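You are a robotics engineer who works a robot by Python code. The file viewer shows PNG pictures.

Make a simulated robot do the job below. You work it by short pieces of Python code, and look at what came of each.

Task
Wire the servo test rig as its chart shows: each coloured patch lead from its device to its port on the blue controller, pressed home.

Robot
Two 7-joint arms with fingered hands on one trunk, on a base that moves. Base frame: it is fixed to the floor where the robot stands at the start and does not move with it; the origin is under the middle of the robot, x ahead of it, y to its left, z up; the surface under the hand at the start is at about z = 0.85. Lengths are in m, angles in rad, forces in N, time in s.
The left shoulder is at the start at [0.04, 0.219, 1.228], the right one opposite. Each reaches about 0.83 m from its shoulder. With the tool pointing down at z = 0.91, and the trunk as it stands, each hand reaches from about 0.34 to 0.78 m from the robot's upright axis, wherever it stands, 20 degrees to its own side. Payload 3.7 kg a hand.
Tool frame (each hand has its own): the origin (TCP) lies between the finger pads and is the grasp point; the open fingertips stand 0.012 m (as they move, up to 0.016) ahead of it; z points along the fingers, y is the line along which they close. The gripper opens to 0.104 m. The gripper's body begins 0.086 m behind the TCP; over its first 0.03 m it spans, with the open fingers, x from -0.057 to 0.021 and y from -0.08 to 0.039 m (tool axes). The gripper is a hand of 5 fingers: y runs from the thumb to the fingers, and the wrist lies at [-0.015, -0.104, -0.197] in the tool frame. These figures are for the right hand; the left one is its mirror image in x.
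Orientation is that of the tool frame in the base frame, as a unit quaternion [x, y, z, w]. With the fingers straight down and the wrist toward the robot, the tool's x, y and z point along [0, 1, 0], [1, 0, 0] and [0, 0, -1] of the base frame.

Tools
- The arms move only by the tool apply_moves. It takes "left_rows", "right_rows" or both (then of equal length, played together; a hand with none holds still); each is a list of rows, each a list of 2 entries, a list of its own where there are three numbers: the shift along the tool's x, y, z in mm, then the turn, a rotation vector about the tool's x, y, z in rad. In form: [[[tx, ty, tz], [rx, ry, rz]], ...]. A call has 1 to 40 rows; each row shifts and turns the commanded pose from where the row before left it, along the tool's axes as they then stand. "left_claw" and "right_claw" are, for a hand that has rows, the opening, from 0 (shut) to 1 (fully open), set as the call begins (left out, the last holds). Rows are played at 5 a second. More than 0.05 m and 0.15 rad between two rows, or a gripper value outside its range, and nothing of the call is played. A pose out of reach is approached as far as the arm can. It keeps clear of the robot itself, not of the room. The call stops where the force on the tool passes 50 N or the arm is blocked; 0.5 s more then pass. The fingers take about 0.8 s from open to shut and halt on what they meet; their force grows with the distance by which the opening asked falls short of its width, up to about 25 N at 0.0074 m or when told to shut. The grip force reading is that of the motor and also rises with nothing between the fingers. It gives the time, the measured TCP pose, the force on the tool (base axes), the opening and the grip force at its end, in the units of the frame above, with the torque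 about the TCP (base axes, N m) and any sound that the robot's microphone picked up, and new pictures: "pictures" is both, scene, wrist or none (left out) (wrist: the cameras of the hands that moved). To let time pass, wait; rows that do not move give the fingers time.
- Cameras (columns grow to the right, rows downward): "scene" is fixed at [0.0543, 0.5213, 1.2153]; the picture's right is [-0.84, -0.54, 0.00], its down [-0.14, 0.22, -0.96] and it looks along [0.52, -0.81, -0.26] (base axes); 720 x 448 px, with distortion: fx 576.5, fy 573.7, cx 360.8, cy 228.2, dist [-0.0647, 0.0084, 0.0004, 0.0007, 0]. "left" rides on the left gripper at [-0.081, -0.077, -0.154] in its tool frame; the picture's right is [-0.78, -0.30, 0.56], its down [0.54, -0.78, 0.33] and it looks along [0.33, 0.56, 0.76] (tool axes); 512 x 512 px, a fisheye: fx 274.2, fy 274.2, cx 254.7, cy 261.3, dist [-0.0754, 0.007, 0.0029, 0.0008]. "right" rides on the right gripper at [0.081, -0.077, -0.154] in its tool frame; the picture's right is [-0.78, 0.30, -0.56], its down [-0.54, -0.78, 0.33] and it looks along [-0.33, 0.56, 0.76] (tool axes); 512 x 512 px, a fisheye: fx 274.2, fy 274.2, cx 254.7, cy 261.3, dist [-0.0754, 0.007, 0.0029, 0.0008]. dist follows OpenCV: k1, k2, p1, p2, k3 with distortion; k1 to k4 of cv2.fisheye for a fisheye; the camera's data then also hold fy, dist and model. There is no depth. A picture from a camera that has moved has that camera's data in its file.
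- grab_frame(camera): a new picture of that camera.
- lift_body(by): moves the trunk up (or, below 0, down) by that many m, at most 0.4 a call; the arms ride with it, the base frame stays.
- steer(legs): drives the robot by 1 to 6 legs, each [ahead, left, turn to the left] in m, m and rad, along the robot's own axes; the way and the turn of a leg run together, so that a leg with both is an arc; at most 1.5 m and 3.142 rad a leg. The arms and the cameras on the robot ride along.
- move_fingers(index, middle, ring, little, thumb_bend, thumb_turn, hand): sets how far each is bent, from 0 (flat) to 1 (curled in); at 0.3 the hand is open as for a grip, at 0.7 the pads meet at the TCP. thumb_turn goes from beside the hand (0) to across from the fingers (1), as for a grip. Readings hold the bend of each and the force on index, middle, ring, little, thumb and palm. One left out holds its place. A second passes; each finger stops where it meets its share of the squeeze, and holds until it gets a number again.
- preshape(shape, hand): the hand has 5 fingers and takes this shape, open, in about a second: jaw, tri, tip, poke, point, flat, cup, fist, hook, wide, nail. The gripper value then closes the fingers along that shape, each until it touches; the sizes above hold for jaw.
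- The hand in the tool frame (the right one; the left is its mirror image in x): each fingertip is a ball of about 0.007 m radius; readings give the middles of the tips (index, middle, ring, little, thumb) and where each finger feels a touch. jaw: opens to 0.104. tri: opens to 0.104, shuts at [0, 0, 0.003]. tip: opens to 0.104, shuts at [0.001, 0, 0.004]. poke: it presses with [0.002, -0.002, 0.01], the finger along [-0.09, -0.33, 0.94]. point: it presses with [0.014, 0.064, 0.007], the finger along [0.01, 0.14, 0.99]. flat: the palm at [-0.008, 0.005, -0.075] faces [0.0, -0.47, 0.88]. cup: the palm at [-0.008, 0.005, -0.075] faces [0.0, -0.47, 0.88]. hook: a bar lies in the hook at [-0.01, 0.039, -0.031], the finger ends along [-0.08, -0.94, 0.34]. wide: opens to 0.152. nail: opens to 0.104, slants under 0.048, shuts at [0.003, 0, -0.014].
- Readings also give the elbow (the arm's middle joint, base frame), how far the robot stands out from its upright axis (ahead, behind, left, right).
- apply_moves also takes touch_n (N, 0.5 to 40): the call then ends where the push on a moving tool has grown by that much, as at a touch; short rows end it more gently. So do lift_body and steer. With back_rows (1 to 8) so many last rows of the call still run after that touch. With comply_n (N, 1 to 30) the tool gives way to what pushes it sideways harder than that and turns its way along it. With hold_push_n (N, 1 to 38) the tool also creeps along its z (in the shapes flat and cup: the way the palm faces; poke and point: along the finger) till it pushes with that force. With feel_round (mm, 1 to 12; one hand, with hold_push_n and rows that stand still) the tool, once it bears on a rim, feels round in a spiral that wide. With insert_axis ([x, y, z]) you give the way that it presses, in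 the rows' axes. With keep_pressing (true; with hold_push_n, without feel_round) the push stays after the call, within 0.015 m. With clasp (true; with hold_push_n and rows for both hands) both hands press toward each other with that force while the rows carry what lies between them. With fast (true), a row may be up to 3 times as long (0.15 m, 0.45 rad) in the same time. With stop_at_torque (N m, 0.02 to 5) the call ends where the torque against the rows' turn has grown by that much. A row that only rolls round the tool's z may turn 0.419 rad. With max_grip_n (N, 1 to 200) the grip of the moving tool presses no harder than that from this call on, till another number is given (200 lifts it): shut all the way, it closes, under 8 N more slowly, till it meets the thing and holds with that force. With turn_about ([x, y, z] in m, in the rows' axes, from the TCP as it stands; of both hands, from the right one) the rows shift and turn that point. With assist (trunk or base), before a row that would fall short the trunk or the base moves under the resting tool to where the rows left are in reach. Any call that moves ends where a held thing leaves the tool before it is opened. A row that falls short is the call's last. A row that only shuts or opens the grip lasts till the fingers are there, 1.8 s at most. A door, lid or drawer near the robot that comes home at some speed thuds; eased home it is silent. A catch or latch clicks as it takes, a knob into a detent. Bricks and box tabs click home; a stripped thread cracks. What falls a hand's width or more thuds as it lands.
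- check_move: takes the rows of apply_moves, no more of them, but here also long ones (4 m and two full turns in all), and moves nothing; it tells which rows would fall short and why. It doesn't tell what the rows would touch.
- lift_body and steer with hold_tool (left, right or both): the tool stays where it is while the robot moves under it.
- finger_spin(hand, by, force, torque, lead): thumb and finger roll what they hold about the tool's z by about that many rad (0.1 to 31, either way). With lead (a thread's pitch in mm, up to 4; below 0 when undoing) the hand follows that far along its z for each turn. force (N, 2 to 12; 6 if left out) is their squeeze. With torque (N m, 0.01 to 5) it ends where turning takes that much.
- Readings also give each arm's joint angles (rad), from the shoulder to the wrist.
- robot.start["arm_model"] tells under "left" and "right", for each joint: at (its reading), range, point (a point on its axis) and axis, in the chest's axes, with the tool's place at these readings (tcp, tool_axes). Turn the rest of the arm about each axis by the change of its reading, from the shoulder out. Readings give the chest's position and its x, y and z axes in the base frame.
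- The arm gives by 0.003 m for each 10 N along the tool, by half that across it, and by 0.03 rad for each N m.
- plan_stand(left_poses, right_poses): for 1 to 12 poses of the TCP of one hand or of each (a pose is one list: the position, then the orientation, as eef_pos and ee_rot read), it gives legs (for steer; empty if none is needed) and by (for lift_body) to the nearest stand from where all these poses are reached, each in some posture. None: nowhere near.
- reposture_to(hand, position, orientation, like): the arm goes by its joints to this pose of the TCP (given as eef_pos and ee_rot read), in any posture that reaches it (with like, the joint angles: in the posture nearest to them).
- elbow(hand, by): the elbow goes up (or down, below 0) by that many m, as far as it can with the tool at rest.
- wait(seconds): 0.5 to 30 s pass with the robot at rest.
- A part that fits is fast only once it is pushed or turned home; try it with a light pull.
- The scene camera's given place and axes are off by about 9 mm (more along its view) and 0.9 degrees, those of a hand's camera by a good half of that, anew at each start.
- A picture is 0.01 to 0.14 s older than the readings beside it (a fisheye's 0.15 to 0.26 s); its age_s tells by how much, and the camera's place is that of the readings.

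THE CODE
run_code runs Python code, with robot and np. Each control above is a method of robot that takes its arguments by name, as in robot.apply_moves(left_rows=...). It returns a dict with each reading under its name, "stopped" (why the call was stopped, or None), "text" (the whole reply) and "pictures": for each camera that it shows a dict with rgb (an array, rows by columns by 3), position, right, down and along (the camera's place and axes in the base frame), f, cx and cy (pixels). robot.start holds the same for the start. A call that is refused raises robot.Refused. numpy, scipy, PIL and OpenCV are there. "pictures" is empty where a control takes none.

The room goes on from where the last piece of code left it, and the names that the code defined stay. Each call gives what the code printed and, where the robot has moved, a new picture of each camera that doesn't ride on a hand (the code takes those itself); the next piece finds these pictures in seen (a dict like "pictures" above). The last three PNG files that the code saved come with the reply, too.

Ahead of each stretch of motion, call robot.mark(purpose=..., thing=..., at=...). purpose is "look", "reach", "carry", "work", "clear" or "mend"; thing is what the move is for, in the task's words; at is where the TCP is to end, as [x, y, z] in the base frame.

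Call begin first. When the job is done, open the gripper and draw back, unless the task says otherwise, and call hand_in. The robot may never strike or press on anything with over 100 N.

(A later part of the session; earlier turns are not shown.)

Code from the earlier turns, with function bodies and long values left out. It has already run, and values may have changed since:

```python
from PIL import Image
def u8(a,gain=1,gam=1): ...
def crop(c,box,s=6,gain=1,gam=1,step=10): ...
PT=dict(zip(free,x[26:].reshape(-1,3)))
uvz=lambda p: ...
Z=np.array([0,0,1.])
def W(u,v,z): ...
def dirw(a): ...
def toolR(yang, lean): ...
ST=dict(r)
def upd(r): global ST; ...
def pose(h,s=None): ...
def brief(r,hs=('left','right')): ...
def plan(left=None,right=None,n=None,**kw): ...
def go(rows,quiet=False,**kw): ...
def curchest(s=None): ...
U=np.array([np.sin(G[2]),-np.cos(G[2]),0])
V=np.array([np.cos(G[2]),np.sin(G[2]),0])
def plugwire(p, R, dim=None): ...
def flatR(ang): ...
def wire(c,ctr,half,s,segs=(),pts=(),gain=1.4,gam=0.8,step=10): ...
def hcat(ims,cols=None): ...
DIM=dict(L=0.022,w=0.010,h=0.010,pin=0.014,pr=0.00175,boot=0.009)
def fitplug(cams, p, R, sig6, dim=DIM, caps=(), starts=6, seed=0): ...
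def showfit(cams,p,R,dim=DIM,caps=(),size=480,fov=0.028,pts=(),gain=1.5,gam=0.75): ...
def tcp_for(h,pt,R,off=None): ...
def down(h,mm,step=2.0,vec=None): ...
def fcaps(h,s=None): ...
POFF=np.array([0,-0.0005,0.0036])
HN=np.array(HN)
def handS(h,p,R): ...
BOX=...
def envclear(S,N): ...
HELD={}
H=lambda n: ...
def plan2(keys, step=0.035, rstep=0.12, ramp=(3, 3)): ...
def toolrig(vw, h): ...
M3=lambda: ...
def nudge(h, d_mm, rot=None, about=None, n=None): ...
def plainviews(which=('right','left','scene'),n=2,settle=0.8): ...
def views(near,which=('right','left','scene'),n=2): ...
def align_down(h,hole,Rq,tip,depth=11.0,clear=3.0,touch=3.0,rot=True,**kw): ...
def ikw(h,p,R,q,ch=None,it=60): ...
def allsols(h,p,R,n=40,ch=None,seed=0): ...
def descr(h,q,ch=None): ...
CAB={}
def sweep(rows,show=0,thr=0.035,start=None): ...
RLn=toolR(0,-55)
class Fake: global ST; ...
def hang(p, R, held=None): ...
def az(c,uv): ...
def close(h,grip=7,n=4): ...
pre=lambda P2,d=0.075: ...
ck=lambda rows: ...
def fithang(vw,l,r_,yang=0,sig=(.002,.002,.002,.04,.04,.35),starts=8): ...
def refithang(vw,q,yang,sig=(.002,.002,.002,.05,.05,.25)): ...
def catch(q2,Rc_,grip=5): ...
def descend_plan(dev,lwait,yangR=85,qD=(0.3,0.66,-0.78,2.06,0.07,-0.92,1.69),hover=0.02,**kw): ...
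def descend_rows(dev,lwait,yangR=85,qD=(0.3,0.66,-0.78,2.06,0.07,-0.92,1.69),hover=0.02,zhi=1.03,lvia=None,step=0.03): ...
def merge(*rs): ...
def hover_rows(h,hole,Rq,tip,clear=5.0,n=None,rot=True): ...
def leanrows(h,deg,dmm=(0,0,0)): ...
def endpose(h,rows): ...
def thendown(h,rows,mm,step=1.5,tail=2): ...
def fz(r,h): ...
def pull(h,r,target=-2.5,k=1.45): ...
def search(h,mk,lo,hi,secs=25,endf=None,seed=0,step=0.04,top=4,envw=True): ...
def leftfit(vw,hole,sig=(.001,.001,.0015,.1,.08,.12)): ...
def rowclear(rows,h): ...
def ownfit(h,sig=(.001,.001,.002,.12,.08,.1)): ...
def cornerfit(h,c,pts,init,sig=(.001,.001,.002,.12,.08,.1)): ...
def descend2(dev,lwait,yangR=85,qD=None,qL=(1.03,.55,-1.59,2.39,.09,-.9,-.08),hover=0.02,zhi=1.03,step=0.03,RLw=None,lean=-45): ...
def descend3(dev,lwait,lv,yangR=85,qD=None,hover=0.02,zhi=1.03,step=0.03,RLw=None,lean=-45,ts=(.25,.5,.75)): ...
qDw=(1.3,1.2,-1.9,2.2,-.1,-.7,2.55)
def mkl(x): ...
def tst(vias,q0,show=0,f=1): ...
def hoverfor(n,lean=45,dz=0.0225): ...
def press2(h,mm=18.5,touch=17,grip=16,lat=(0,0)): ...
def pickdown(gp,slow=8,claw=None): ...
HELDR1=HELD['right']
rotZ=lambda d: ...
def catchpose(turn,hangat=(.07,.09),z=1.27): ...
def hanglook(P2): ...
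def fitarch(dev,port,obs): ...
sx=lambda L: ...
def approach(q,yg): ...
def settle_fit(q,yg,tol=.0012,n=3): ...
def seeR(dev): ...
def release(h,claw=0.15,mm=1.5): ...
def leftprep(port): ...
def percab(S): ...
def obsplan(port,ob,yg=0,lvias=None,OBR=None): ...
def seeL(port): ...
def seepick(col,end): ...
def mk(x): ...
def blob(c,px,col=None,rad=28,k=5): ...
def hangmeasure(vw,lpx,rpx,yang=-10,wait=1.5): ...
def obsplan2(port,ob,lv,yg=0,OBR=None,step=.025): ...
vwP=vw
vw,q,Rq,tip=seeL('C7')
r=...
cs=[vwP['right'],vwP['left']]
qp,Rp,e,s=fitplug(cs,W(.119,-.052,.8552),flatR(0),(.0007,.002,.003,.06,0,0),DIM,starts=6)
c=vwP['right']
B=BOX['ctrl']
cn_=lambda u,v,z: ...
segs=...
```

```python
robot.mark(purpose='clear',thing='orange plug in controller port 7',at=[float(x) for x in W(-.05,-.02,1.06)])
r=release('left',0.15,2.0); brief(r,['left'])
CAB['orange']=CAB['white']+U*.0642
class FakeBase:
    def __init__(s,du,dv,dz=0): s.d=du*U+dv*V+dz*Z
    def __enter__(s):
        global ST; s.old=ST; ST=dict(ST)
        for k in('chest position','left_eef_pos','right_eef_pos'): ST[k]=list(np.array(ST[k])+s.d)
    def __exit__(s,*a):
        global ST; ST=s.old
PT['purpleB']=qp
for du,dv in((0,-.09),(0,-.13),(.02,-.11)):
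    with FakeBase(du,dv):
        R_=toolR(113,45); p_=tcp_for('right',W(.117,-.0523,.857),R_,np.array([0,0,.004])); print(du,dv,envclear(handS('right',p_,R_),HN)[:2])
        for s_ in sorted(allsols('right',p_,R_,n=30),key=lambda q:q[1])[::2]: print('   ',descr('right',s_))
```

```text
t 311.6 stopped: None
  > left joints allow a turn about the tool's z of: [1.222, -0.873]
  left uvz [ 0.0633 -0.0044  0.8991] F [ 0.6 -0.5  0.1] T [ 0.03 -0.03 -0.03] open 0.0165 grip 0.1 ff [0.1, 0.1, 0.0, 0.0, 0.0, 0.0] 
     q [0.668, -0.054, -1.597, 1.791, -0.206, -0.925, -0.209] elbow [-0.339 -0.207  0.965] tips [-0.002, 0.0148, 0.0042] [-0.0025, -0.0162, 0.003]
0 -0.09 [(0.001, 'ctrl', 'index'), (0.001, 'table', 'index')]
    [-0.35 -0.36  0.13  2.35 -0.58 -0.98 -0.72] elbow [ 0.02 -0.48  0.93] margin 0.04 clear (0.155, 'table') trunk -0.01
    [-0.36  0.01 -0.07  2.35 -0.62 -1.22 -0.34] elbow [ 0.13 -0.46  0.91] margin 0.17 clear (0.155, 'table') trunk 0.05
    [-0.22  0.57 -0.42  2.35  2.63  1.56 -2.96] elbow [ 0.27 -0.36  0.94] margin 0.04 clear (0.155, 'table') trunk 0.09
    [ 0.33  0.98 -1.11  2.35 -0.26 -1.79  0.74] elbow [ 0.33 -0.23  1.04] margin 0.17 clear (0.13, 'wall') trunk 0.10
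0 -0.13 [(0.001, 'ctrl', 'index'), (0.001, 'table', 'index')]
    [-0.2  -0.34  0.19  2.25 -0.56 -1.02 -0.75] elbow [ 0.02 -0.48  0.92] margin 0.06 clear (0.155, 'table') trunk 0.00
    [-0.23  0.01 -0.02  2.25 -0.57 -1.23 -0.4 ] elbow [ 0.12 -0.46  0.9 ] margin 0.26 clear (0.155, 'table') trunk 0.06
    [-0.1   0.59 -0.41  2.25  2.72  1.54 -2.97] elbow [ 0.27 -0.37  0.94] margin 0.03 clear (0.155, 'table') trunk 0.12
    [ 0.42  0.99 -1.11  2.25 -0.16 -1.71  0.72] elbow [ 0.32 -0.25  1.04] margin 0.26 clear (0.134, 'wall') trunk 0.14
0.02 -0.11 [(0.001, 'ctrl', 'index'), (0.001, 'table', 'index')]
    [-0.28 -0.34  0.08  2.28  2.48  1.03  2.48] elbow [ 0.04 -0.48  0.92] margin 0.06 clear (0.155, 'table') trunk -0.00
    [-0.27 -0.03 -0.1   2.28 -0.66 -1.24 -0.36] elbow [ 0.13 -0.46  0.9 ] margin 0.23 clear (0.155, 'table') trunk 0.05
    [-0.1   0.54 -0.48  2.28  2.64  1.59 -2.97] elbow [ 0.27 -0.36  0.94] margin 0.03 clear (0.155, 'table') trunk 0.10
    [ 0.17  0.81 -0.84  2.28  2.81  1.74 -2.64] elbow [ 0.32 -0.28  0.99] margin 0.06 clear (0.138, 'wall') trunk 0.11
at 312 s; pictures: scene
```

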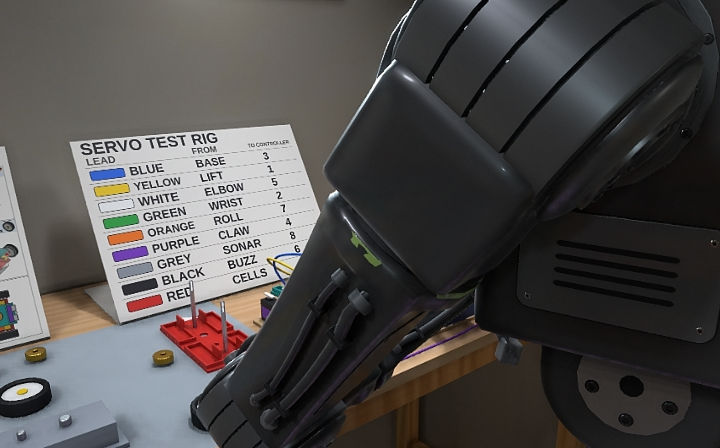

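```python
p,R=pose('left')
vl=[(p-V*0.008+Z*0.007,R),(p-V*0.028+Z*0.024,R),(W(.02,-.03,1.0),RLn),(W(-.08,.0,1.06),RLn)]
vr=[(W(.235,.075,.975),toolR(98,10))]
rows=plan(left=vl,right=vr,step=0.03); st=sweep(rows,show=4); print(ck(rows)); print(rowclear(rows,'left')[:9])
Rpp=toolR(113,45); ppu=tcp_for('right',W(.1175,-.0533,.8795),Rpp,np.array([0,0,.004]))
with Fake(st):
  with FakeBase(0,-.11):
    rows1=plan(right=[(ppu+Z*.045+U*.02-V*.005,toolR(110,38)),(ppu,Rpp)],step=.025); st1=sweep(rows1,show=3)
    with Fake(st1):
        rows_d=down('right',22,4); st2=sweep(rows_d)
    with Fake(st2):
        p,R=pose('right'); pc,Rcc,P2=catchpose(38,(.07,.095)); P2=W(.076,.096,1.028)
        def mk(x): return [(p+Z*.04,R),(W(x[7],x[0],1.04),toolR(x[1],x[2])),(W(x[3],x[4],1.21),toolR(x[5],x[6])),(pc,Rcc)]
        x=search('right',mk,[-.06,100,0,.15,-.03,100,-25,.11],[-.04,135,45,.22,.04,140,25,.19],secs=20,step=.03)
        pl0,Rl0=pose('left'); pe=pre(P2)-U*.005
        vl=[(pl0+(pe-pl0)*t,RLn) for t in(.0,.03,.2,1)]
        rows3=plan2(dict(right=mk(x),left=vl),step=.03,ramp=(3,6)); st3=sweep(rows3,show=4)
```

```text
0 True sep 0.202 [ 0.67 -0.06 -1.6   1.81 -0.21 -0.94 -0.21] [ 0.59  1.95 -1.21  2.08  1.01 -0.11  1.42]
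   4 True sep 0.225 [ 0.77 -0.06 -1.51  2.05  0.01 -1.23 -0.31] [ 0.51  1.98 -1.05  2.17  0.95 -0.33  1.3 ]
   8 True sep 0.301 [ 0.92  0.1  -1.27  2.27  0.35 -1.35 -0.4 ] [ 0.44  1.97 -0.88  2.28  0.85 -0.63  1.16]
   11 True sep 0.335 [ 0.95  0.21 -1.19  2.3   0.47 -1.3  -0.45] [ 0.4   1.96 -0.82  2.32  0.81 -0.75  1.1 ]
  rows 12 near: [(0.003, 'l:lead', 'orange', 'index', 0), (0.01, 'l:trunk', 2), (0.015, 'l:ctrl', 'thumb', 0)]
  end left [ 0.95  0.21 -1.19  2.3   0.47 -1.3  -0.45] elbow [-0.44 -0.17  1.04] min margin 0.21
  end right [ 0.4   1.96 -0.82  2.32  0.81 -0.75  1.1 ] elbow [ 0.4  -0.22  1.32] min margin 0.20
  sep [0.2  0.21 0.26 0.32]
every row is in reach
[(0.003, 'or', 'ind'), (0.011, 'or', 'ind'), (0.023, 'or', 'ind'), (0.026, 'or', 'ind'), (0.035, 'or', 'ind'), (0.049, 'or', 'ind'), (0.064, 'or', 'ind'), (0.072, 'gr', 'thu'), (0.064, 'gr', 'thu')]
   0 True sep 0.329 [ 0.4   1.94 -0.8   2.34  0.78 -0.8   1.11]
   3 False sep 0.284 [ 0.35  1.59 -0.68  2.48  0.55 -1.34  1.02]
   4 False sep 0.269 [ 0.45  1.38 -0.81  2.48  0.39 -1.57  0.9 ]
   5 False sep 0.260 [ 0.54  1.23 -1.    2.48  0.21 -1.72  0.84]
   6 True sep 0.258 [ 0.52  1.13 -1.08  2.47  0.04 -1.8   0.79]
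   9 True sep 0.270 [ 0.49  1.03 -1.19  2.36 -0.13 -1.8   0.76]
  rows 10 near: [(0.009, 'r:ctrl', 'index', 9), (0.023, 'r:table', 'index', 9), (0.027, 'r:lead', 'orange', 'index', 9)]
  end right [ 0.49  1.03 -1.19  2.36 -0.13 -1.8   0.76] elbow [ 0.33 -0.23  1.06] min margin 0.03
  rows 6 near: [(0.001, 'r:table', 'index', 5), (0.003, 'r:ctrl', 'index', 4), (0.027, 'r:lead', 'orange', 'index', 2)]
  end right [ 0.46  1.01 -1.21  2.3  -0.18 -1.76  0.79] elbow [ 0.33 -0.23  1.05] min margin 0.16
Traceback (most recent call last):
  File "code176", line 17, in <module>
    rows3=plan2(dict(right=mk(x),left=vl),step=.03,ramp=(3,6)); st3=sweep(rows3,show=4)
                           ~~^^^
  File "code176", line 13, in mk
    def mk(x): return [(p+Z*.04,R),(W(x[7],x[0],1.04),toolR(x[1],x[2])),(W(x[3],x[4],1.21),toolR(x[5],x[6])),(pc,Rcc)]
                                      ~^^^
TypeError: 'NoneType' object is not subscriptable
at 312 s; pictures: scene
```

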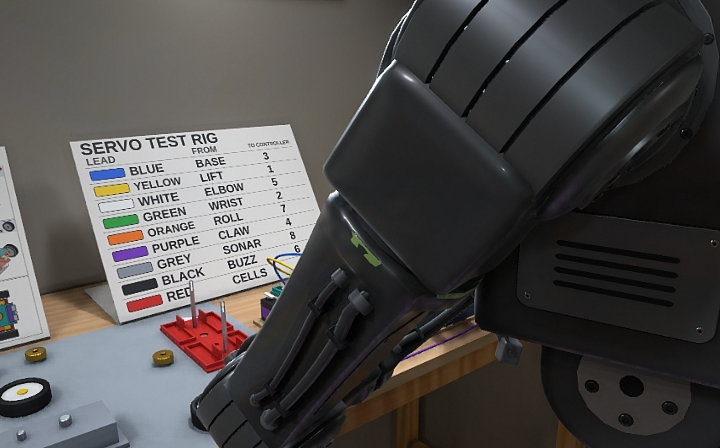

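```python
DV=-.16
vl=[(p_:=pose('left')[0],R_:=pose('left')[1])][:0]+[(p_-V*0.008+Z*0.007,R_),(p_-V*0.028+Z*0.024,R_),(W(.02,-.02,1.0),RLn),(W(-.07,.07,1.08),RLn)]
vr=[(W(.215,.125,.97),toolR(100,12))]
rows=plan(left=vl,right=vr,step=0.03); st=sweep(rows); print(ck(rows)); print(rowclear(rows,'left'))
with Fake(st):
  with FakeBase(0,DV):
    rows1=plan(right=[(ppu+Z*.035+U*.015-V*.003,toolR(110,40)),(ppu,Rpp)],step=.025); st1=sweep(rows1,show=3)
    with Fake(st1):
        rows_d=down('right',22,4); st2=sweep(rows_d)
    with Fake(st2):
        p,R=pose('right'); pc,Rcc,_=catchpose(38,(.08,-.015)); P2=W(.086,-.014,1.028); print(uvz(pc))
        def mk(x): return [(p+Z*.04,R),(W(x[7],x[0],1.04),toolR(x[1],x[2])),(W(x[3],x[4],1.19),toolR(x[5],x[6])),(pc,Rcc)]
        x=search('right',mk,[-.055,100,0,.10,-.04,100,-25,.09],[-.03,140,45,.16,.01,145,25,.16],secs=15,step=.03)
        pl0,Rl0=pose('left'); pe=pre(P2)-U*.005; print(uvz(pl0),uvz(pe))
        vl3=[(pl0+(pe-pl0)*t,RLn) for t in(.0,.0,.1,1)]
        rows3=plan2(dict(right=mk(x),left=vl3),step=.03,ramp=(3,6)); st3=sweep(rows3,show=4)
    pl_=tcp_for('left',P2,RLn,POFF); st3['left']=[pl_,RLn,ikw('left',pl_,RLn,st3['left'][2])[0]]; print(descr('left',st3['left'][2]))
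    with Fake(st3):
        HELD['right']=HELDR1
        lw=W(-.032,-.035,.96); lv=[(W(.07,-.025,1.035),RLn),(W(.04,-.03,1.04),RLn),(W(.005,-.035,1.035),RLn)]
        rows4=descend3('D6',lw,lv,yangR=75,qD=qDw,hover=.012); sweep(rows4,show=4)
```

```text
rows 13 near: [(0.003, 'l:lead', 'orange', 'index', 0), (0.01, 'l:trunk', 2), (0.015, 'l:ctrl', 'thumb', 0)]
  end left [ 1.06  0.15 -1.13  2.05  0.6  -1.18 -0.56] elbow [-0.43 -0.14  1.07] min margin 0.33
  end right [ 0.35  1.69 -0.61  2.18  0.87 -0.97  0.89] elbow [ 0.41 -0.18  1.25] min margin 0.33
  sep [0.2  0.22 0.25 0.29 0.31]
every row is in reach
[(0.003, 'or', 'ind'), (0.012, 'or', 'ind'), (0.023, 'or', 'ind'), (0.024, 'or', 'ind'), (0.031, 'or', 'ind'), (0.044, 'or', 'ind'), (0.058, 'or', 'ind'), (0.065, 'gr', 'thu'), (0.058, 'gr', 'thu'), (0.061, 'gr', 'thu'), (0.067, 'gr', 'thu'), (0.072, 'gr', 'ind'), (0.075, 'gr', 'ind')]
   0 True sep 0.305 [ 0.35  1.67 -0.59  2.2   0.83 -1.02  0.89]
   3 True sep 0.270 [ 0.38  1.29 -0.61  2.33  0.44 -1.51  0.76]
   6 True sep 0.265 [ 0.41  0.99 -0.89  2.27 -0.03 -1.7   0.59]
   8 True sep 0.273 [ 0.4   0.96 -0.94  2.22 -0.1  -1.68  0.59]
  rows 9 near: [(0.009, 'r:ctrl', 'index', 8), (0.023, 'r:table', 'index', 8), (0.027, 'r:lead', 'orange', 'index', 8)]
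  end right [ 0.4   0.96 -0.94  2.22 -0.1  -1.68  0.59] elbow [ 0.32 -0.28  1.04] min margin 0.18
  rows 6 near: [(0.001, 'r:table', 'index', 5), (0.003, 'r:ctrl', 'index', 4), (0.027, 'r:lead', 'orange', 'index', 2)]
  end right [ 0.38  0.94 -0.96  2.17 -0.15 -1.64  0.62] elbow [ 0.32 -0.29  1.03] min margin 0.30
[0.1066 0.0273 1.27  ]
  sc 0.69 [ -0.03  106.223  12.788   0.144  -0.036 142.957  12.484   0.109] margin 0.18 rows 20 dq 0.19 [ 0.94  0.98  0.08  1.68  1.6  -1.49 -0.19]
  sc 0.66 [ -0.03  105.12   12.924   0.132  -0.04  138.998  13.438   0.123] margin 0.18 rows 20 dq 0.19 [ 0.94  0.99  0.08  1.68  1.6  -1.49 -0.19]
  sc 0.66 [ -0.031 103.93   13.112   0.15   -0.038 137.426  11.017   0.116] margin 0.18 rows 20 dq 0.19 [ 0.94  0.97  0.1   1.68  1.59 -1.5  -0.19]
  sc 0.59 [ -0.03  106.106   8.292   0.154  -0.04  131.843  -0.439   0.102] margin 0.18 rows 20 dq 0.19 [ 0.94  0.97  0.09  1.68  1.59 -1.5  -0.19]
[-0.07 -0.09  1.08] [ 0.0553 -0.0867  1.0376]
   0 True sep 0.284 [ 0.38  0.95 -0.96  2.19 -0.13 -1.65  0.61] [ 1.06  0.15 -1.13  2.05  0.6  -1.18 -0.56]
   4 True sep 0.224 [ 0.51  1.02 -0.7   2.33  0.25 -1.76  0.59] [ 1.06  0.15 -1.13  2.05  0.6  -1.18 -0.56]
   8 True sep 0.191 [ 0.65  1.11 -0.3   2.21  0.94 -1.71  0.54] [ 1.06  0.15 -1.13  2.05  0.6  -1.18 -0.56]
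   12 True sep 0.224 [ 0.9   1.17 -0.18  2.02  1.38 -1.78  0.  ] [ 1.05  0.13 -1.14  2.04  0.58 -1.18 -0.55]
   16 True sep 0.244 [ 0.98  1.11 -0.02  1.79  1.59 -1.69 -0.22] [ 1.03  0.   -1.21  1.94  0.47 -1.17 -0.51]
   20 True sep 0.258 [ 0.94  1.01  0.08  1.69  1.6  -1.52 -0.19] [ 1.   -0.16 -1.28  1.78  0.36 -1.14 -0.47]
   22 True sep 0.264 [ 0.94  0.98  0.09  1.68  1.6  -1.49 -0.19] [ 0.99 -0.19 -1.29  1.74  0.34 -1.13 -0.47]
  rows 23 near: [(0.004, 'r:ctrl', 'index', 0), (0.008, 'LR', 'index/cam', 6), (0.008, 'r:table', 'index', 0), (0.028, 'r:lead', 'orange', 'index', 0)]
  end right [ 0.94  0.98  0.09  1.68  1.6  -1.49 -0.19] elbow [ 0.31 -0.22  1.13] min margin 0.18
  end left [ 0.99 -0.19 -1.29  1.74  0.34 -1.13 -0.47] elbow [-0.32 -0.29  1.05] min margin 0.21
  sep [0.28 0.24 0.2  0.19 0.22 0.24 0.25 0.26]
[ 1.07 -0.32 -1.27  1.37  0.43 -0.92 -0.58] elbow [-0.28 -0.28  1.08] margin 0.08 clear (0.241, 'table') trunk 0.09
   0 True sep 0.245 [ 0.95  0.97  0.06  1.68  1.57 -1.48 -0.16] [ 1.07 -0.32 -1.27  1.37  0.43 -0.92 -0.58]
   4 True sep 0.242 [ 1.08  0.84 -0.21  1.7   1.23 -1.41  0.29] [ 1.06 -0.27 -1.26  1.45  0.43 -0.95 -0.57]
   8 True sep 0.216 [ 0.93  0.72 -0.3   1.73  0.82 -1.25  0.77] [ 1.06 -0.15 -1.24  1.6   0.48 -0.99 -0.58]
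   12 True sep 0.174 [ 0.56  0.74 -0.11  1.76  0.83 -1.11  1.01] [ 1.    0.01 -1.23  1.75  0.47 -0.94 -0.59]
   16 True sep 0.172 [ 0.29  0.7  -0.03  1.7   0.88 -0.92  0.96] [ 0.93  0.08 -1.24  1.78  0.4  -0.85 -0.6 ]
   19 True sep 0.176 [ 0.25  0.64 -0.07  1.64  0.84 -0.82  0.91] [ 0.91  0.09 -1.25  1.76  0.39 -0.82 -0.6 ]
  rows 20 near: [(0.022, 'r:sonar', 'index', 19), (0.024, 'r:lead', 'orange', 'thumb', 19), (0.026, 'r:servo', 'index', 19), (0.029, 'r:horn', 'index', 19), (0.031, 'r:bat', 'little', 19), (0.031, 'r:dev', 'index', 19)]
  end right [ 0.25  0.64 -0.07  1.64  0.84 -0.82  0.91] elbow [ 0.26 -0.31  0.97] min margin 0.53
  end left [ 0.91  0.09 -1.25  1.76  0.39 -0.82 -0.6 ] elbow [-0.4  -0.32  1.02] min margin 0.08
  sep [0.24 0.24 0.24 0.2  0.17 0.17 0.18]
at 312 s; pictures: scene
```

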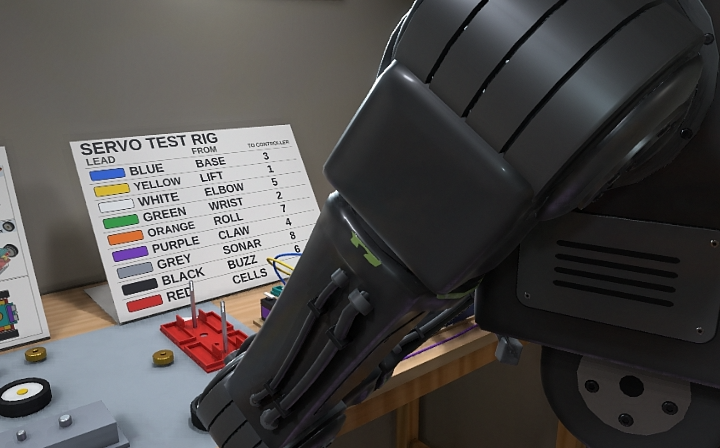

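```python
vl=[(p_-V*0.008+Z*0.007,R_),(p_-V*0.028+Z*0.024,R_),(W(.01,-.02,1.0),RLn),(W(-.135,.05,1.075),RLn)]
vr=[(W(.20,.125,.97),toolR(100,12))]
rows=plan(left=vl,right=vr,step=0.03); st=sweep(rows); c_=ck(rows); print(c_); assert c_.startswith('every'); print(rowclear(rows,'left'))
robot.mark(purpose='clear',thing='orange plug in controller port 7',at=[float(x) for x in vl[-1][0]])
r=go(rows,right_claw=0.2)
def stepbase(du,dv,turn=0,**kw):
    hd=ST['robot x, y, heading'][2]; d=du*U+dv*V; leg=[float(d[0]*np.cos(hd)+d[1]*np.sin(hd)),float(-d[0]*np.sin(hd)+d[1]*np.cos(hd)),float(turn)]
    r=upd(robot.steer(legs=[leg],**kw)); brief(r); print('leg',np.round(leg,3),'now',r['robot x, y, heading'],'chest',uvz(curchest()[0])); return r
robot.mark(purpose='reach',thing='purple lead',at=[float(x) for x in ppu])
r=stepbase(.02,-.16)
vw=plainviews()
hcat([Image.fromarray(u8(vw[k]['rgb'])) for k in('right','left')]).save('b.png'); crop(vw['scene'],(250,215,510,385),5,gain=1.3,step=20).save('c.png')
```

```text
rows 14 near: [(0.003, 'l:lead', 'orange', 'index', 0), (0.01, 'l:trunk', 2), (0.015, 'l:ctrl', 'thumb', 0)]
  end left [ 1.03  0.38 -1.09  2.21  0.7  -1.12 -0.58] elbow [-0.49 -0.18  1.07] min margin 0.28
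  end right [ 0.42  1.62 -0.63  2.2   0.85 -1.06  0.88] elbow [ 0.4  -0.18  1.22] min margin 0.32
  sep [0.2  0.22 0.26 0.31 0.35]
every row is in reach
[(0.003, 'or', 'ind'), (0.012, 'or', 'ind'), (0.022, 'or', 'ind'), (0.024, 'or', 'ind'), (0.031, 'or', 'ind'), (0.043, 'or', 'ind'), (0.056, 'wh', 'thu'), (0.055, 'gr', 'thu'), (0.051, 'gr', 'thu'), (0.056, 'gr', 'ind'), (0.058, 'bl', 'thu'), (0.061, 'bl', 'thu'), (0.065, 'bl', 'ind'), (0.066, 'bl', 'ind')]
t 315.5 stopped: None
  > left joints allow a turn about the tool's z of: [3.491, -1.396]
  > right joints allow a turn about the tool's z of: [1.047, -3.665]
  left uvz [-0.1349  0.0495  1.0736] F [ 0.5 -0.3  0.5] T [ 0.   -0.01  0.  ] open 0.0158 grip 0.1 ff [0.0, 0.1, 0.0, 0.0, 0.1, 0.0] 
     q [1.04, 0.389, -1.093, 2.211, 0.703, -1.112, -0.578] elbow [-0.493 -0.182  1.07 ] tips [0.0001, 0.015, 0.0046] [-0.0002, -0.0159, 0.003]
  right uvz [0.2001 0.1263 0.9706] F [-0.   0.1  0. ] T [-0.03  0.   -0.03] open 0.0201 grip 0.0 ff [0.1, 0.1, 0.0, 0.0, 0.0, 0.0] 
     q [0.433, 1.635, -0.641, 2.199, 0.853, -1.047, 0.883] elbow [ 0.404 -0.182  1.229] tips [0.0, 0.0161, 0.0043] [-0.0001, -0.0184, 0.0029]
t 317.5 stopped: None
  left uvz [-0.1135 -0.1125  1.073 ] F [0.6 0.1 0.2] T [-0.01 -0.01 -0.02] open 0.0158 grip 0.1 ff [0.1, 0.0, 0.1, 0.1, 0.0, 0.1] 
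     q [1.04, 0.389, -1.093, 2.21, 0.705, -1.112, -0.578] elbow [-0.475 -0.341  1.07 ] tips [0.0001, 0.015, 0.0046] [-0.0002, -0.0159, 0.003]
  right uvz [ 0.2216 -0.0377  0.9709] F [-0.4  0.8 -0.5] T [-0.02 -0.04 -0.02] open 0.0201 grip 0.0 ff [0.0, 0.1, 0.0, 0.1, 0.1, 0.0] 
     q [0.431, 1.634, -0.641, 2.197, 0.853, -1.047, 0.881] elbow [ 0.423 -0.345  1.229] tips [0.0, 0.0161, 0.0043] [-0.0001, -0.0184, 0.0029]
leg [-0.159  0.027  0.   ] now [-0.0655, 0.0959, -0.011] chest [-0.0758 -0.5411  1.2137]
at 318 s; pictures: scene, b.png, c.png
```

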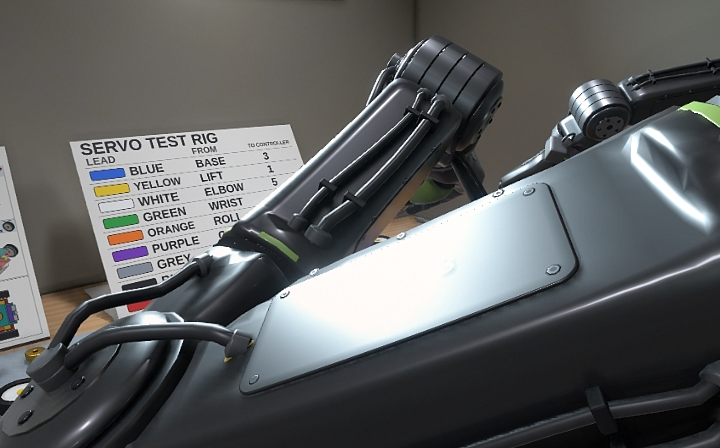

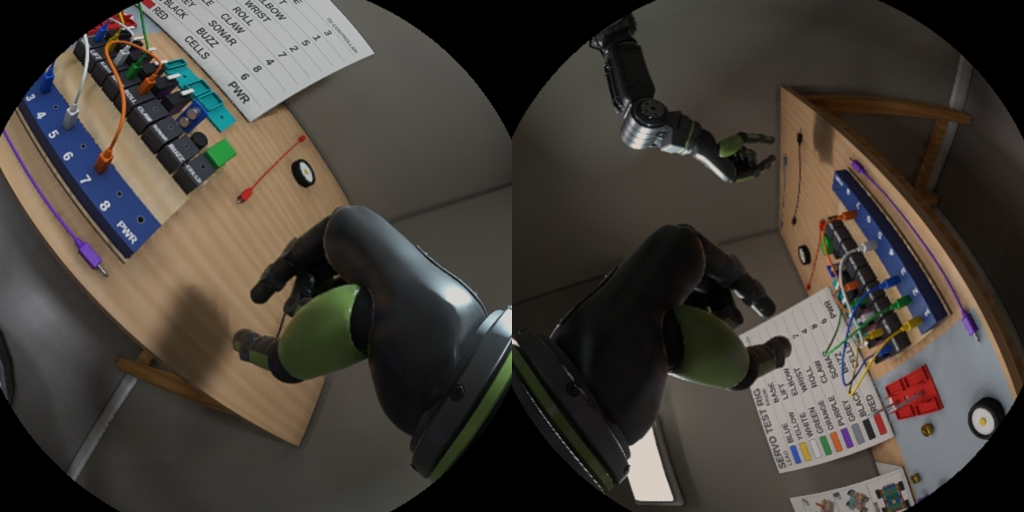

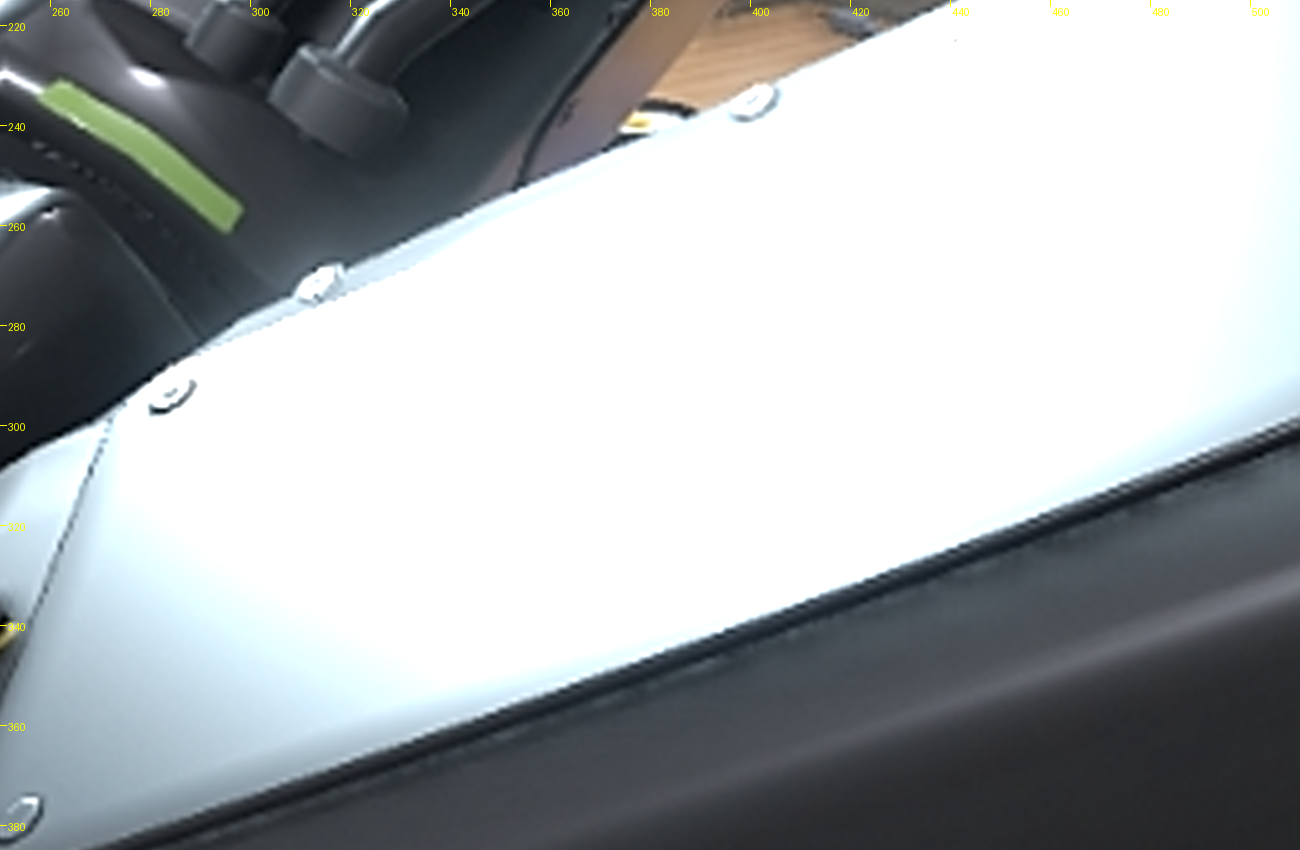

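```python
ppu=tcp_for('right',W(.1175,-.0545,.883),Rpp,np.array([0,0,.004]))
rows=plan(right=[(ppu+Z*.032+U*.015-V*.003,toolR(110,40)),(ppu,Rpp)],step=.025); st=sweep(rows,show=3); c_=ck(rows); print(c_); assert c_.startswith('every')
r=go(rows,right_claw=0.17)
vw=views(H('C8'),('right','left'))
qw,Rw,e,s=fitplug([vw['right']],PT['purpleB'],flatR(-1),(.0005,.002,.002,.03,0,0),DIM,starts=5); print(uvz(qw),e,s)
pt_,Rt_=toolrig(vw,'right'); print('tool by tie',uvz(pt_),'by arm',uvz(pose('right')[0])); T=[pt_+Rt_@np.array(t) for t in np.array(ST['right_fingertips'])[[0,4]]]; print([uvz(t) for t in T])
segs=[(W(.05,B[2],.88),W(B[1],B[2],.88)),(W(B[1],B[2],.88),W(B[1],B[2],.856)),(W(.05,-.0315,.856),W(.15,-.0315,.856)),(W(.05,-.0315,.85),W(.15,-.0315,.85))]
hcat([wire(vw['right'],qw+V*.008+Z*.012,55,7,segs=segs+plugwire(qw,Rw),pts=T),wire(vw['left'],qw+V*.008+Z*.012,42,9,segs=segs,pts=T)]).save('a.png')
```

```text
0 True sep 0.354 [ 0.43  1.6  -0.64  2.21  0.82 -1.09  0.88]
   3 True sep 0.312 [ 0.48  1.24 -0.69  2.33  0.45 -1.56  0.77]
   6 True sep 0.295 [ 0.51  0.95 -0.98  2.25 -0.01 -1.75  0.61]
   8 True sep 0.301 [ 0.5   0.91 -1.03  2.21 -0.09 -1.73  0.6 ]
  rows 9 near: [(0.012, 'r:ctrl', 'index', 8), (0.027, 'r:table', 'index', 8), (0.029, 'r:lead', 'orange', 'index', 8)]
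  end right [ 0.5   0.91 -1.03  2.21 -0.09 -1.73  0.6 ] elbow [ 0.32 -0.27  1.04] min margin 0.19
every row is in reach
t 319.7 stopped: None
  > right joints allow a turn about the tool's z of: [2.094, -4.363]
  right uvz [ 0.1162 -0.0542  0.8866] F [-0.1 -0.2 -1.1] T [ 0.02  0.01 -0.02] open 0.0181 grip 0.1 ff [0.1, 0.0, 0.0, 0.0, 0.1, 0.1] 
     q [0.501, 0.918, -1.026, 2.217, -0.086, -1.735, 0.606] elbow [ 0.328 -0.272  1.034] tips [0.0, 0.0164, 0.0036] [-0.0005, -0.0172, 0.0031]
  cam [-0.   0.4 -0.5 -0.7  1.4 -0.3] C4(0.95 -0.2,-0.3 r0.1) C5(0.94 -0.2,-0.2 r0.2) C6(0.95 -0.2,-0.6 r0.2) C7(0.98 -0.4,-0.7 r0.0) C8(0.97 -0.4,-0.8 r0.1) D6(0.86 -0.7,-0.3 r0.3) D7(0.75 -0.6,-0.8 r0.4)
  cam [-0.3  0.1 -0.5  1.  -0.4  0.3] C4(0.99 0.1,0.1 r0.1) C5(0.99 0.2,-0.1 r0.3) C6(0.98 0.3,0.3 r0.1) C7(0.96 0.3,0.2 r0.1) C8(0.92 0.0,1.1 r0.9) D6(0.96 0.1,-0.1 r0.3) D7(0.81 0.2,0.1 r0.1) D8(0.95 0.2,0.2 r0.0) D9(0.87 0.4,0.6 r0.4)
[ 0.1178 -0.053   0.8554] [ 0.0004  0.0008 -0.0005  0.0028  0.      0.    ] -179.86270544624875
tool by tie [ 0.1154 -0.0564  0.887 ] by arm [ 0.1151 -0.0558  0.8866]
[array([ 0.1113, -0.0403,  0.8845]), array([ 0.1244, -0.0712,  0.8852])]
at 320 s; pictures: scene, a.png
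```

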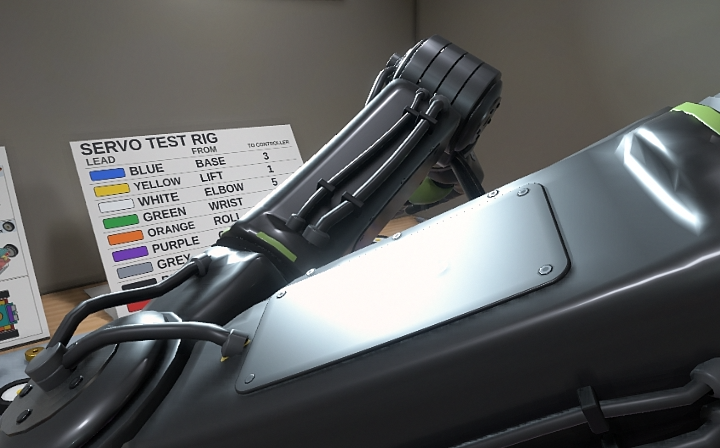

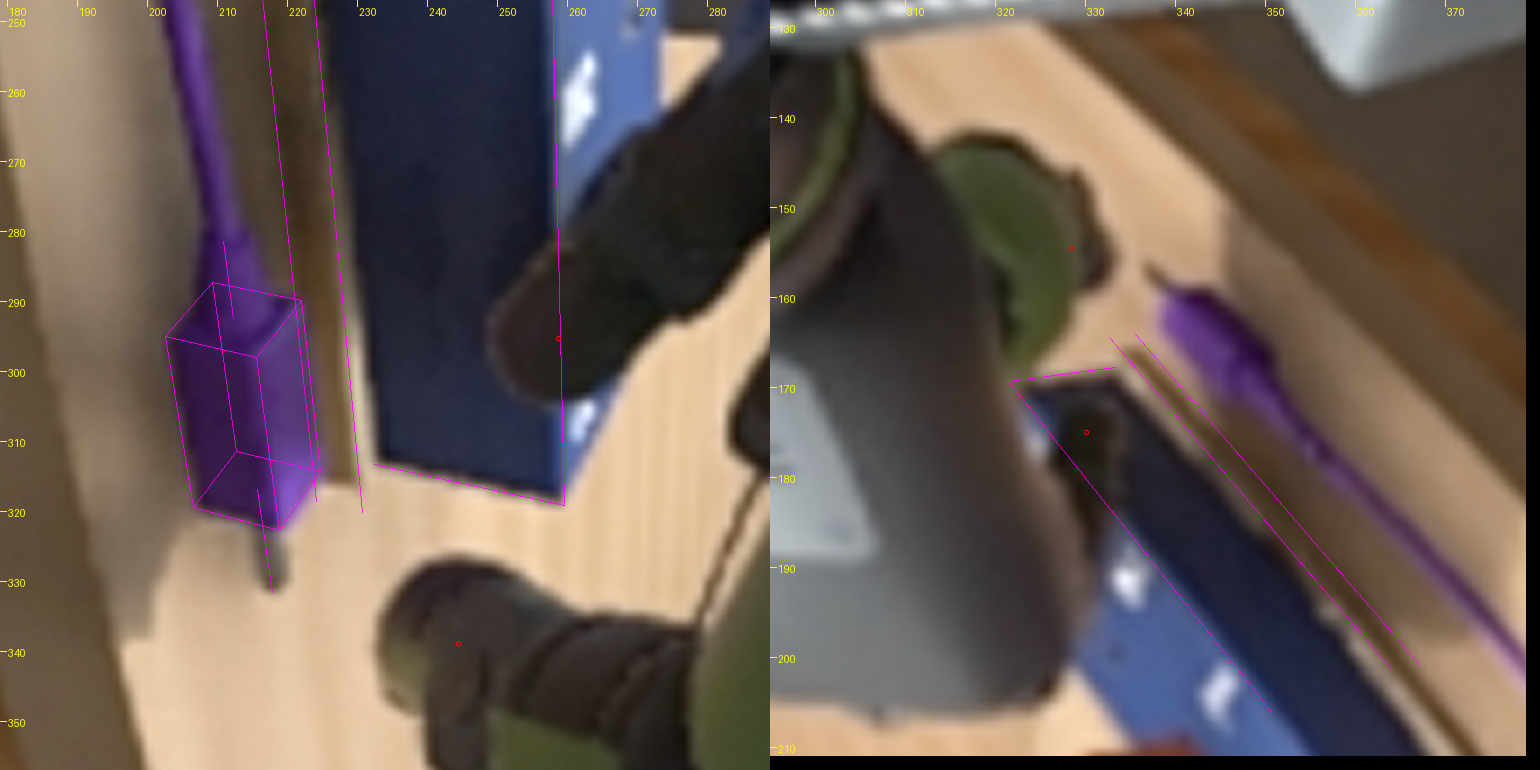

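```python
rows=nudge('right',(-1.2,0.7,-14),n=4); rows['right_rows']+=down('right',17.5,1.6)['right_rows']
r=go(rows,touch_n=2.0)
vw=views(H('C8'),('right','left'))
pt_,Rt_=toolrig(vw,'right'); T=[pt_+Rt_@np.array(t) for t in np.array(ST['right_fingertips'])[[0,4]]]; print([uvz(t) for t in T])
hcat([wire(vw['right'],qw+V*.004+Z*.005,45,8,segs=segs+plugwire(qw,Rw),pts=T),wire(vw['left'],qw+V*.004+Z*.005,36,10,segs=segs,pts=T)]).save('a.png')
```

```text
t 323.0 stopped: stopped in row 14 (right hand): the force on the tool changed by as much as was asked; the commanded pose now lies on the row's line, as far along as the tool got
  > right_touch: [[0.0029, 0.018, 0.0134], -, -, -, [0.0028, -0.0194, 0.0119]]
  > right joints allow a turn about the tool's z of: [2.094, -4.363]
  > stopped in row 14 (right hand): the force on the tool changed by as much as was asked; the commanded pose now lies on the row's line, as far along as the tool got
  right uvz [ 0.1135 -0.0548  0.8617] F [-0.9  0.9  1.7] T [-0.02  0.05  0.  ] open 0.0181 grip 0.1 ff [1.0, 0.0, 0.0, 0.0, 0.3, 0.0] 
     q [0.466, 0.897, -1.049, 2.155, -0.134, -1.682, 0.639] elbow [ 0.318 -0.275  1.031] tips [0.0, 0.0164, 0.0036] [-0.0005, -0.0172, 0.0031]
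  cam [-1.5  0.1 -0.3  0.1 -1.1 -0.1] C4(0.98 2.8,0.6 r0.2) C5(0.91 2.5,-0.1 r0.5) C6(0.97 2.6,0.4 r0.2) C7(0.91 2.6,-0.1 r0.2)
  cam [-0.3 -0.1 -0.3  0.8 -0.7 -0.3] C4(0.99 0.2,0.2 r0.1) C5(0.99 0.3,0.1 r0.2) C6(0.98 0.3,0.4 r0.1) C7(0.93 0.4,0.4 r0.1) D6(0.96 0.1,0.0 r0.3) D7(0.81 0.4,0.4 r0.1) D8(0.95 0.3,0.3 r0.0) D9(0.88 0.5,0.7 r0.4)
[array([ 0.1094, -0.0396,  0.8574]), array([ 0.1226, -0.0706,  0.858 ])]
at 323 s; pictures: scene, a.png
```

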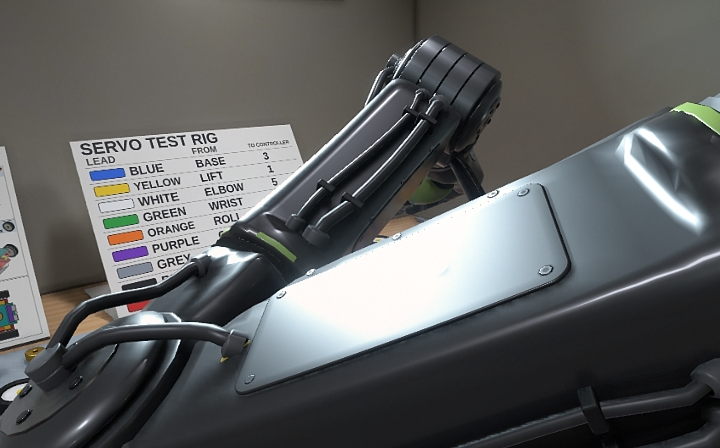

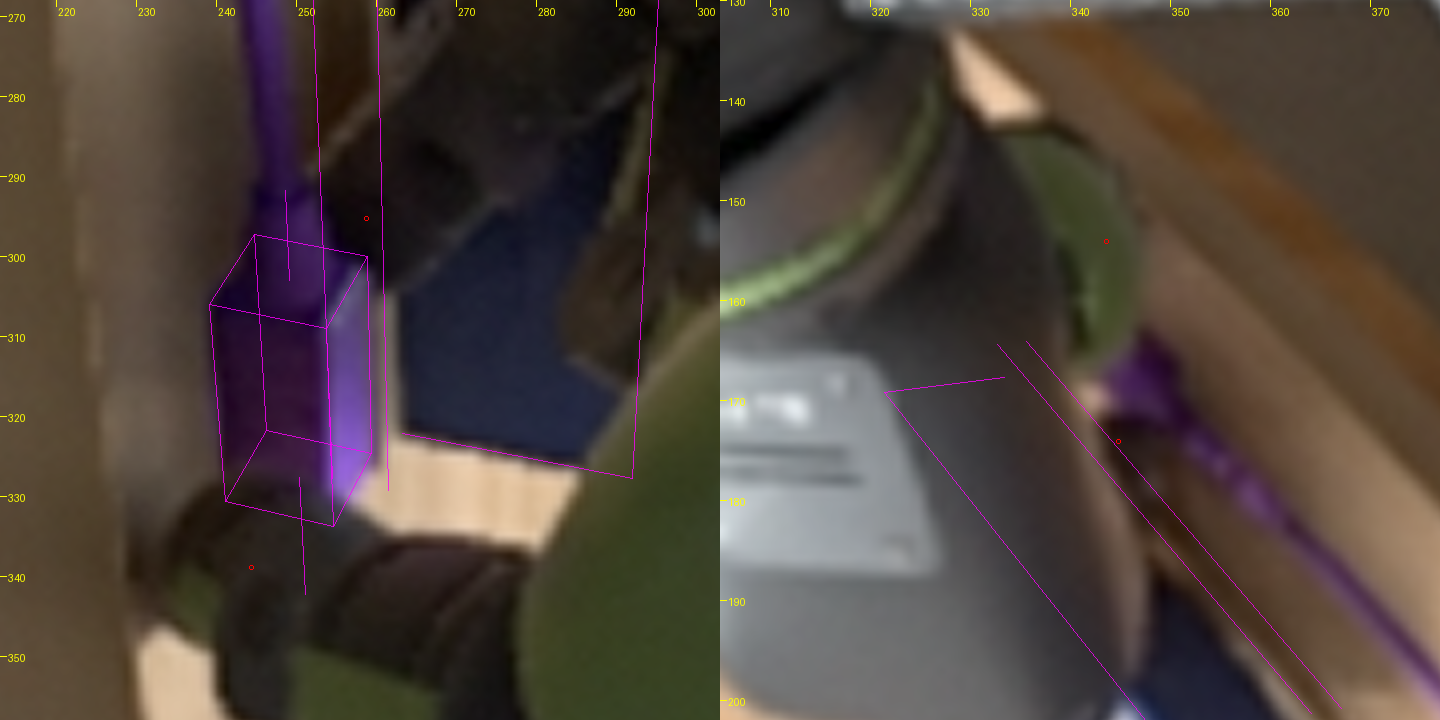

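```python
r=close('right',7,5)
vw=views(H('C8'),('right','left')); vw['right']['caps']=fcaps('right')
pt_,Rt_=toolrig(vw,'right'); T=[pt_+Rt_@np.array(t) for t in np.array(ST['right_fingertips'])[[0,4]]]; print([uvz(t) for t in T])
p0_=(T[0]+T[1])/2+dirw(15)*.002; p0_[2]=.8553
qw2,Rw2,e,s=fitplug([vw['right']],p0_,flatR(12),(.0005,.001,.002,.15,0,0),DIM,starts=8); print(uvz(qw2),'ang',np.degrees(np.arctan2(Rw2[:,2]@V,Rw2[:,2]@U)),s)
hcat([wire(vw['right'],qw+Z*.003,36,10,segs=plugwire(qw2,Rw2),pts=T,gain=2),wire(vw['left'],qw+V*.004+Z*.005,36,10,segs=plugwire(qw2,Rw2),pts=T)]).save('a.png')
```

```text
right open 0.0073 ff [9.0, 0.1, 0.0, 0.1, 5.4, 0.0] tips [0.0015, 0.0104, 0.0033] [-0.0002, -0.0113, 0.0028] F [0.75, -0.06, 2.43] ['right_touch: [[0.0015, 0.0083, 0.0068], -, -, -, [-0.0014, -0.0063, 0.0042]]']
  cam [-1.  -0.7  0.6  0.3 -0.5 -1. ] C4(0.98 2.2,0.3 r0.2) C5(0.90 2.1,1.2 r0.4) C6(0.94 1.9,0.8 r0.2) C7(0.90 1.7,1.2 r0.2)
  cam [-0.3  0.  -0.2  0.6 -0.6 -0.3] C4(0.99 0.2,0.1 r0.1) C5(0.98 0.3,-0.1 r0.2) C6(0.98 0.4,0.3 r0.1) C7(0.93 0.4,0.2 r0.1) D6(0.96 0.1,-0.1 r0.3) D7(0.80 0.3,0.1 r0.0) D8(0.95 0.3,0.3 r0.1) D9(0.88 0.5,0.6 r0.5)
[array([ 0.1106, -0.0448,  0.857 ]), array([ 0.1199, -0.0645,  0.8585])]
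[ 0.1175 -0.0542  0.8554] ang 4.833331864675209 -84.27734424265583
at 324 s; pictures: scene, a.png
```

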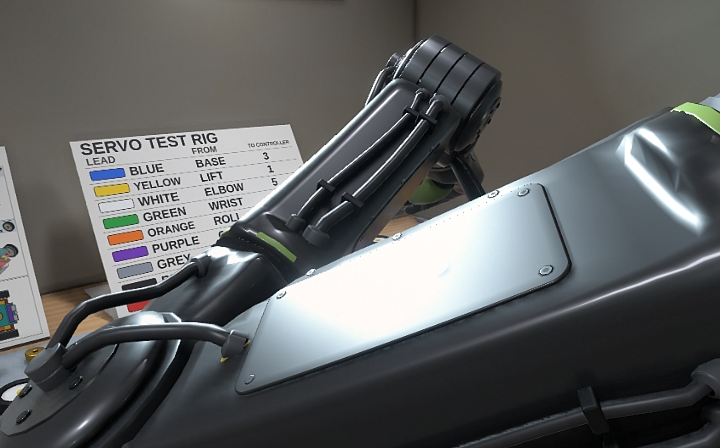

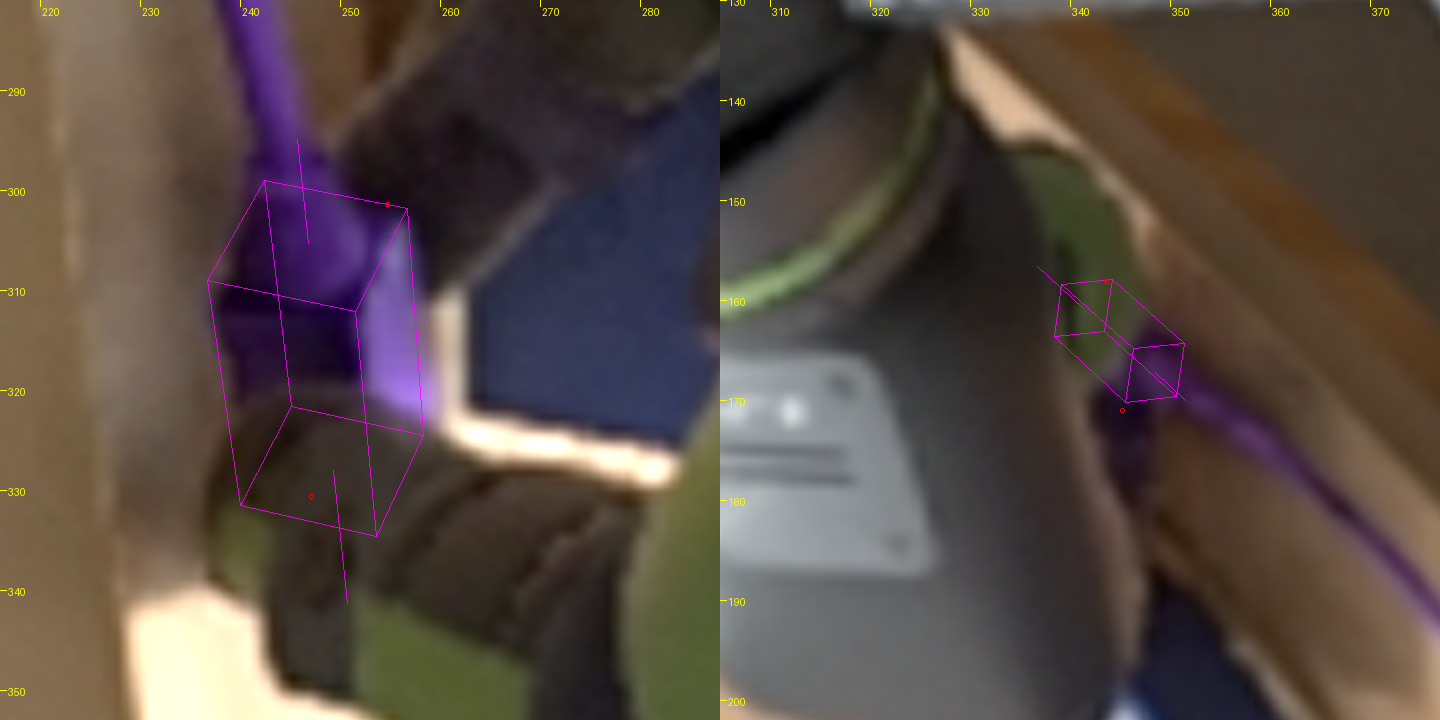

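```python
p,R=pose('right'); HELD['right']=(np.array([.0005,0,.006]),R.T@flatR(9)@(np.eye(3) if (R.T@flatR(9))[1,1]<0 else np.diag([-1,-1,1.]))); print(np.round(HELD['right'][1],2))
for turn in(20,30,38,46):
    pc,Rcc,_=catchpose(turn,(.066,-.015)); a=hang(pc,Rcc); b=hang(pc,Rcc,HELD['right']); print(turn,np.round(uvz(a[0]),3),round(a[1]),np.round(uvz(b[0]),3),round(b[1]))
```

```text
[[-0.7   0.17 -0.69]
 [ 0.   -0.97 -0.24]
 [-0.71 -0.17  0.68]]
20 [ 0.075 -0.039  1.034] 20 [ 0.062 -0.028  1.039] -6
30 [ 0.079 -0.037  1.034] 30 [ 0.064 -0.028  1.039] 4
38 [ 0.082 -0.035  1.034] 38 [ 0.066 -0.029  1.039] 12
46 [ 0.085 -0.033  1.034] 46 [ 0.068 -0.028  1.039] 20
at 324 s; pictures: none, as the robot has not moved
```

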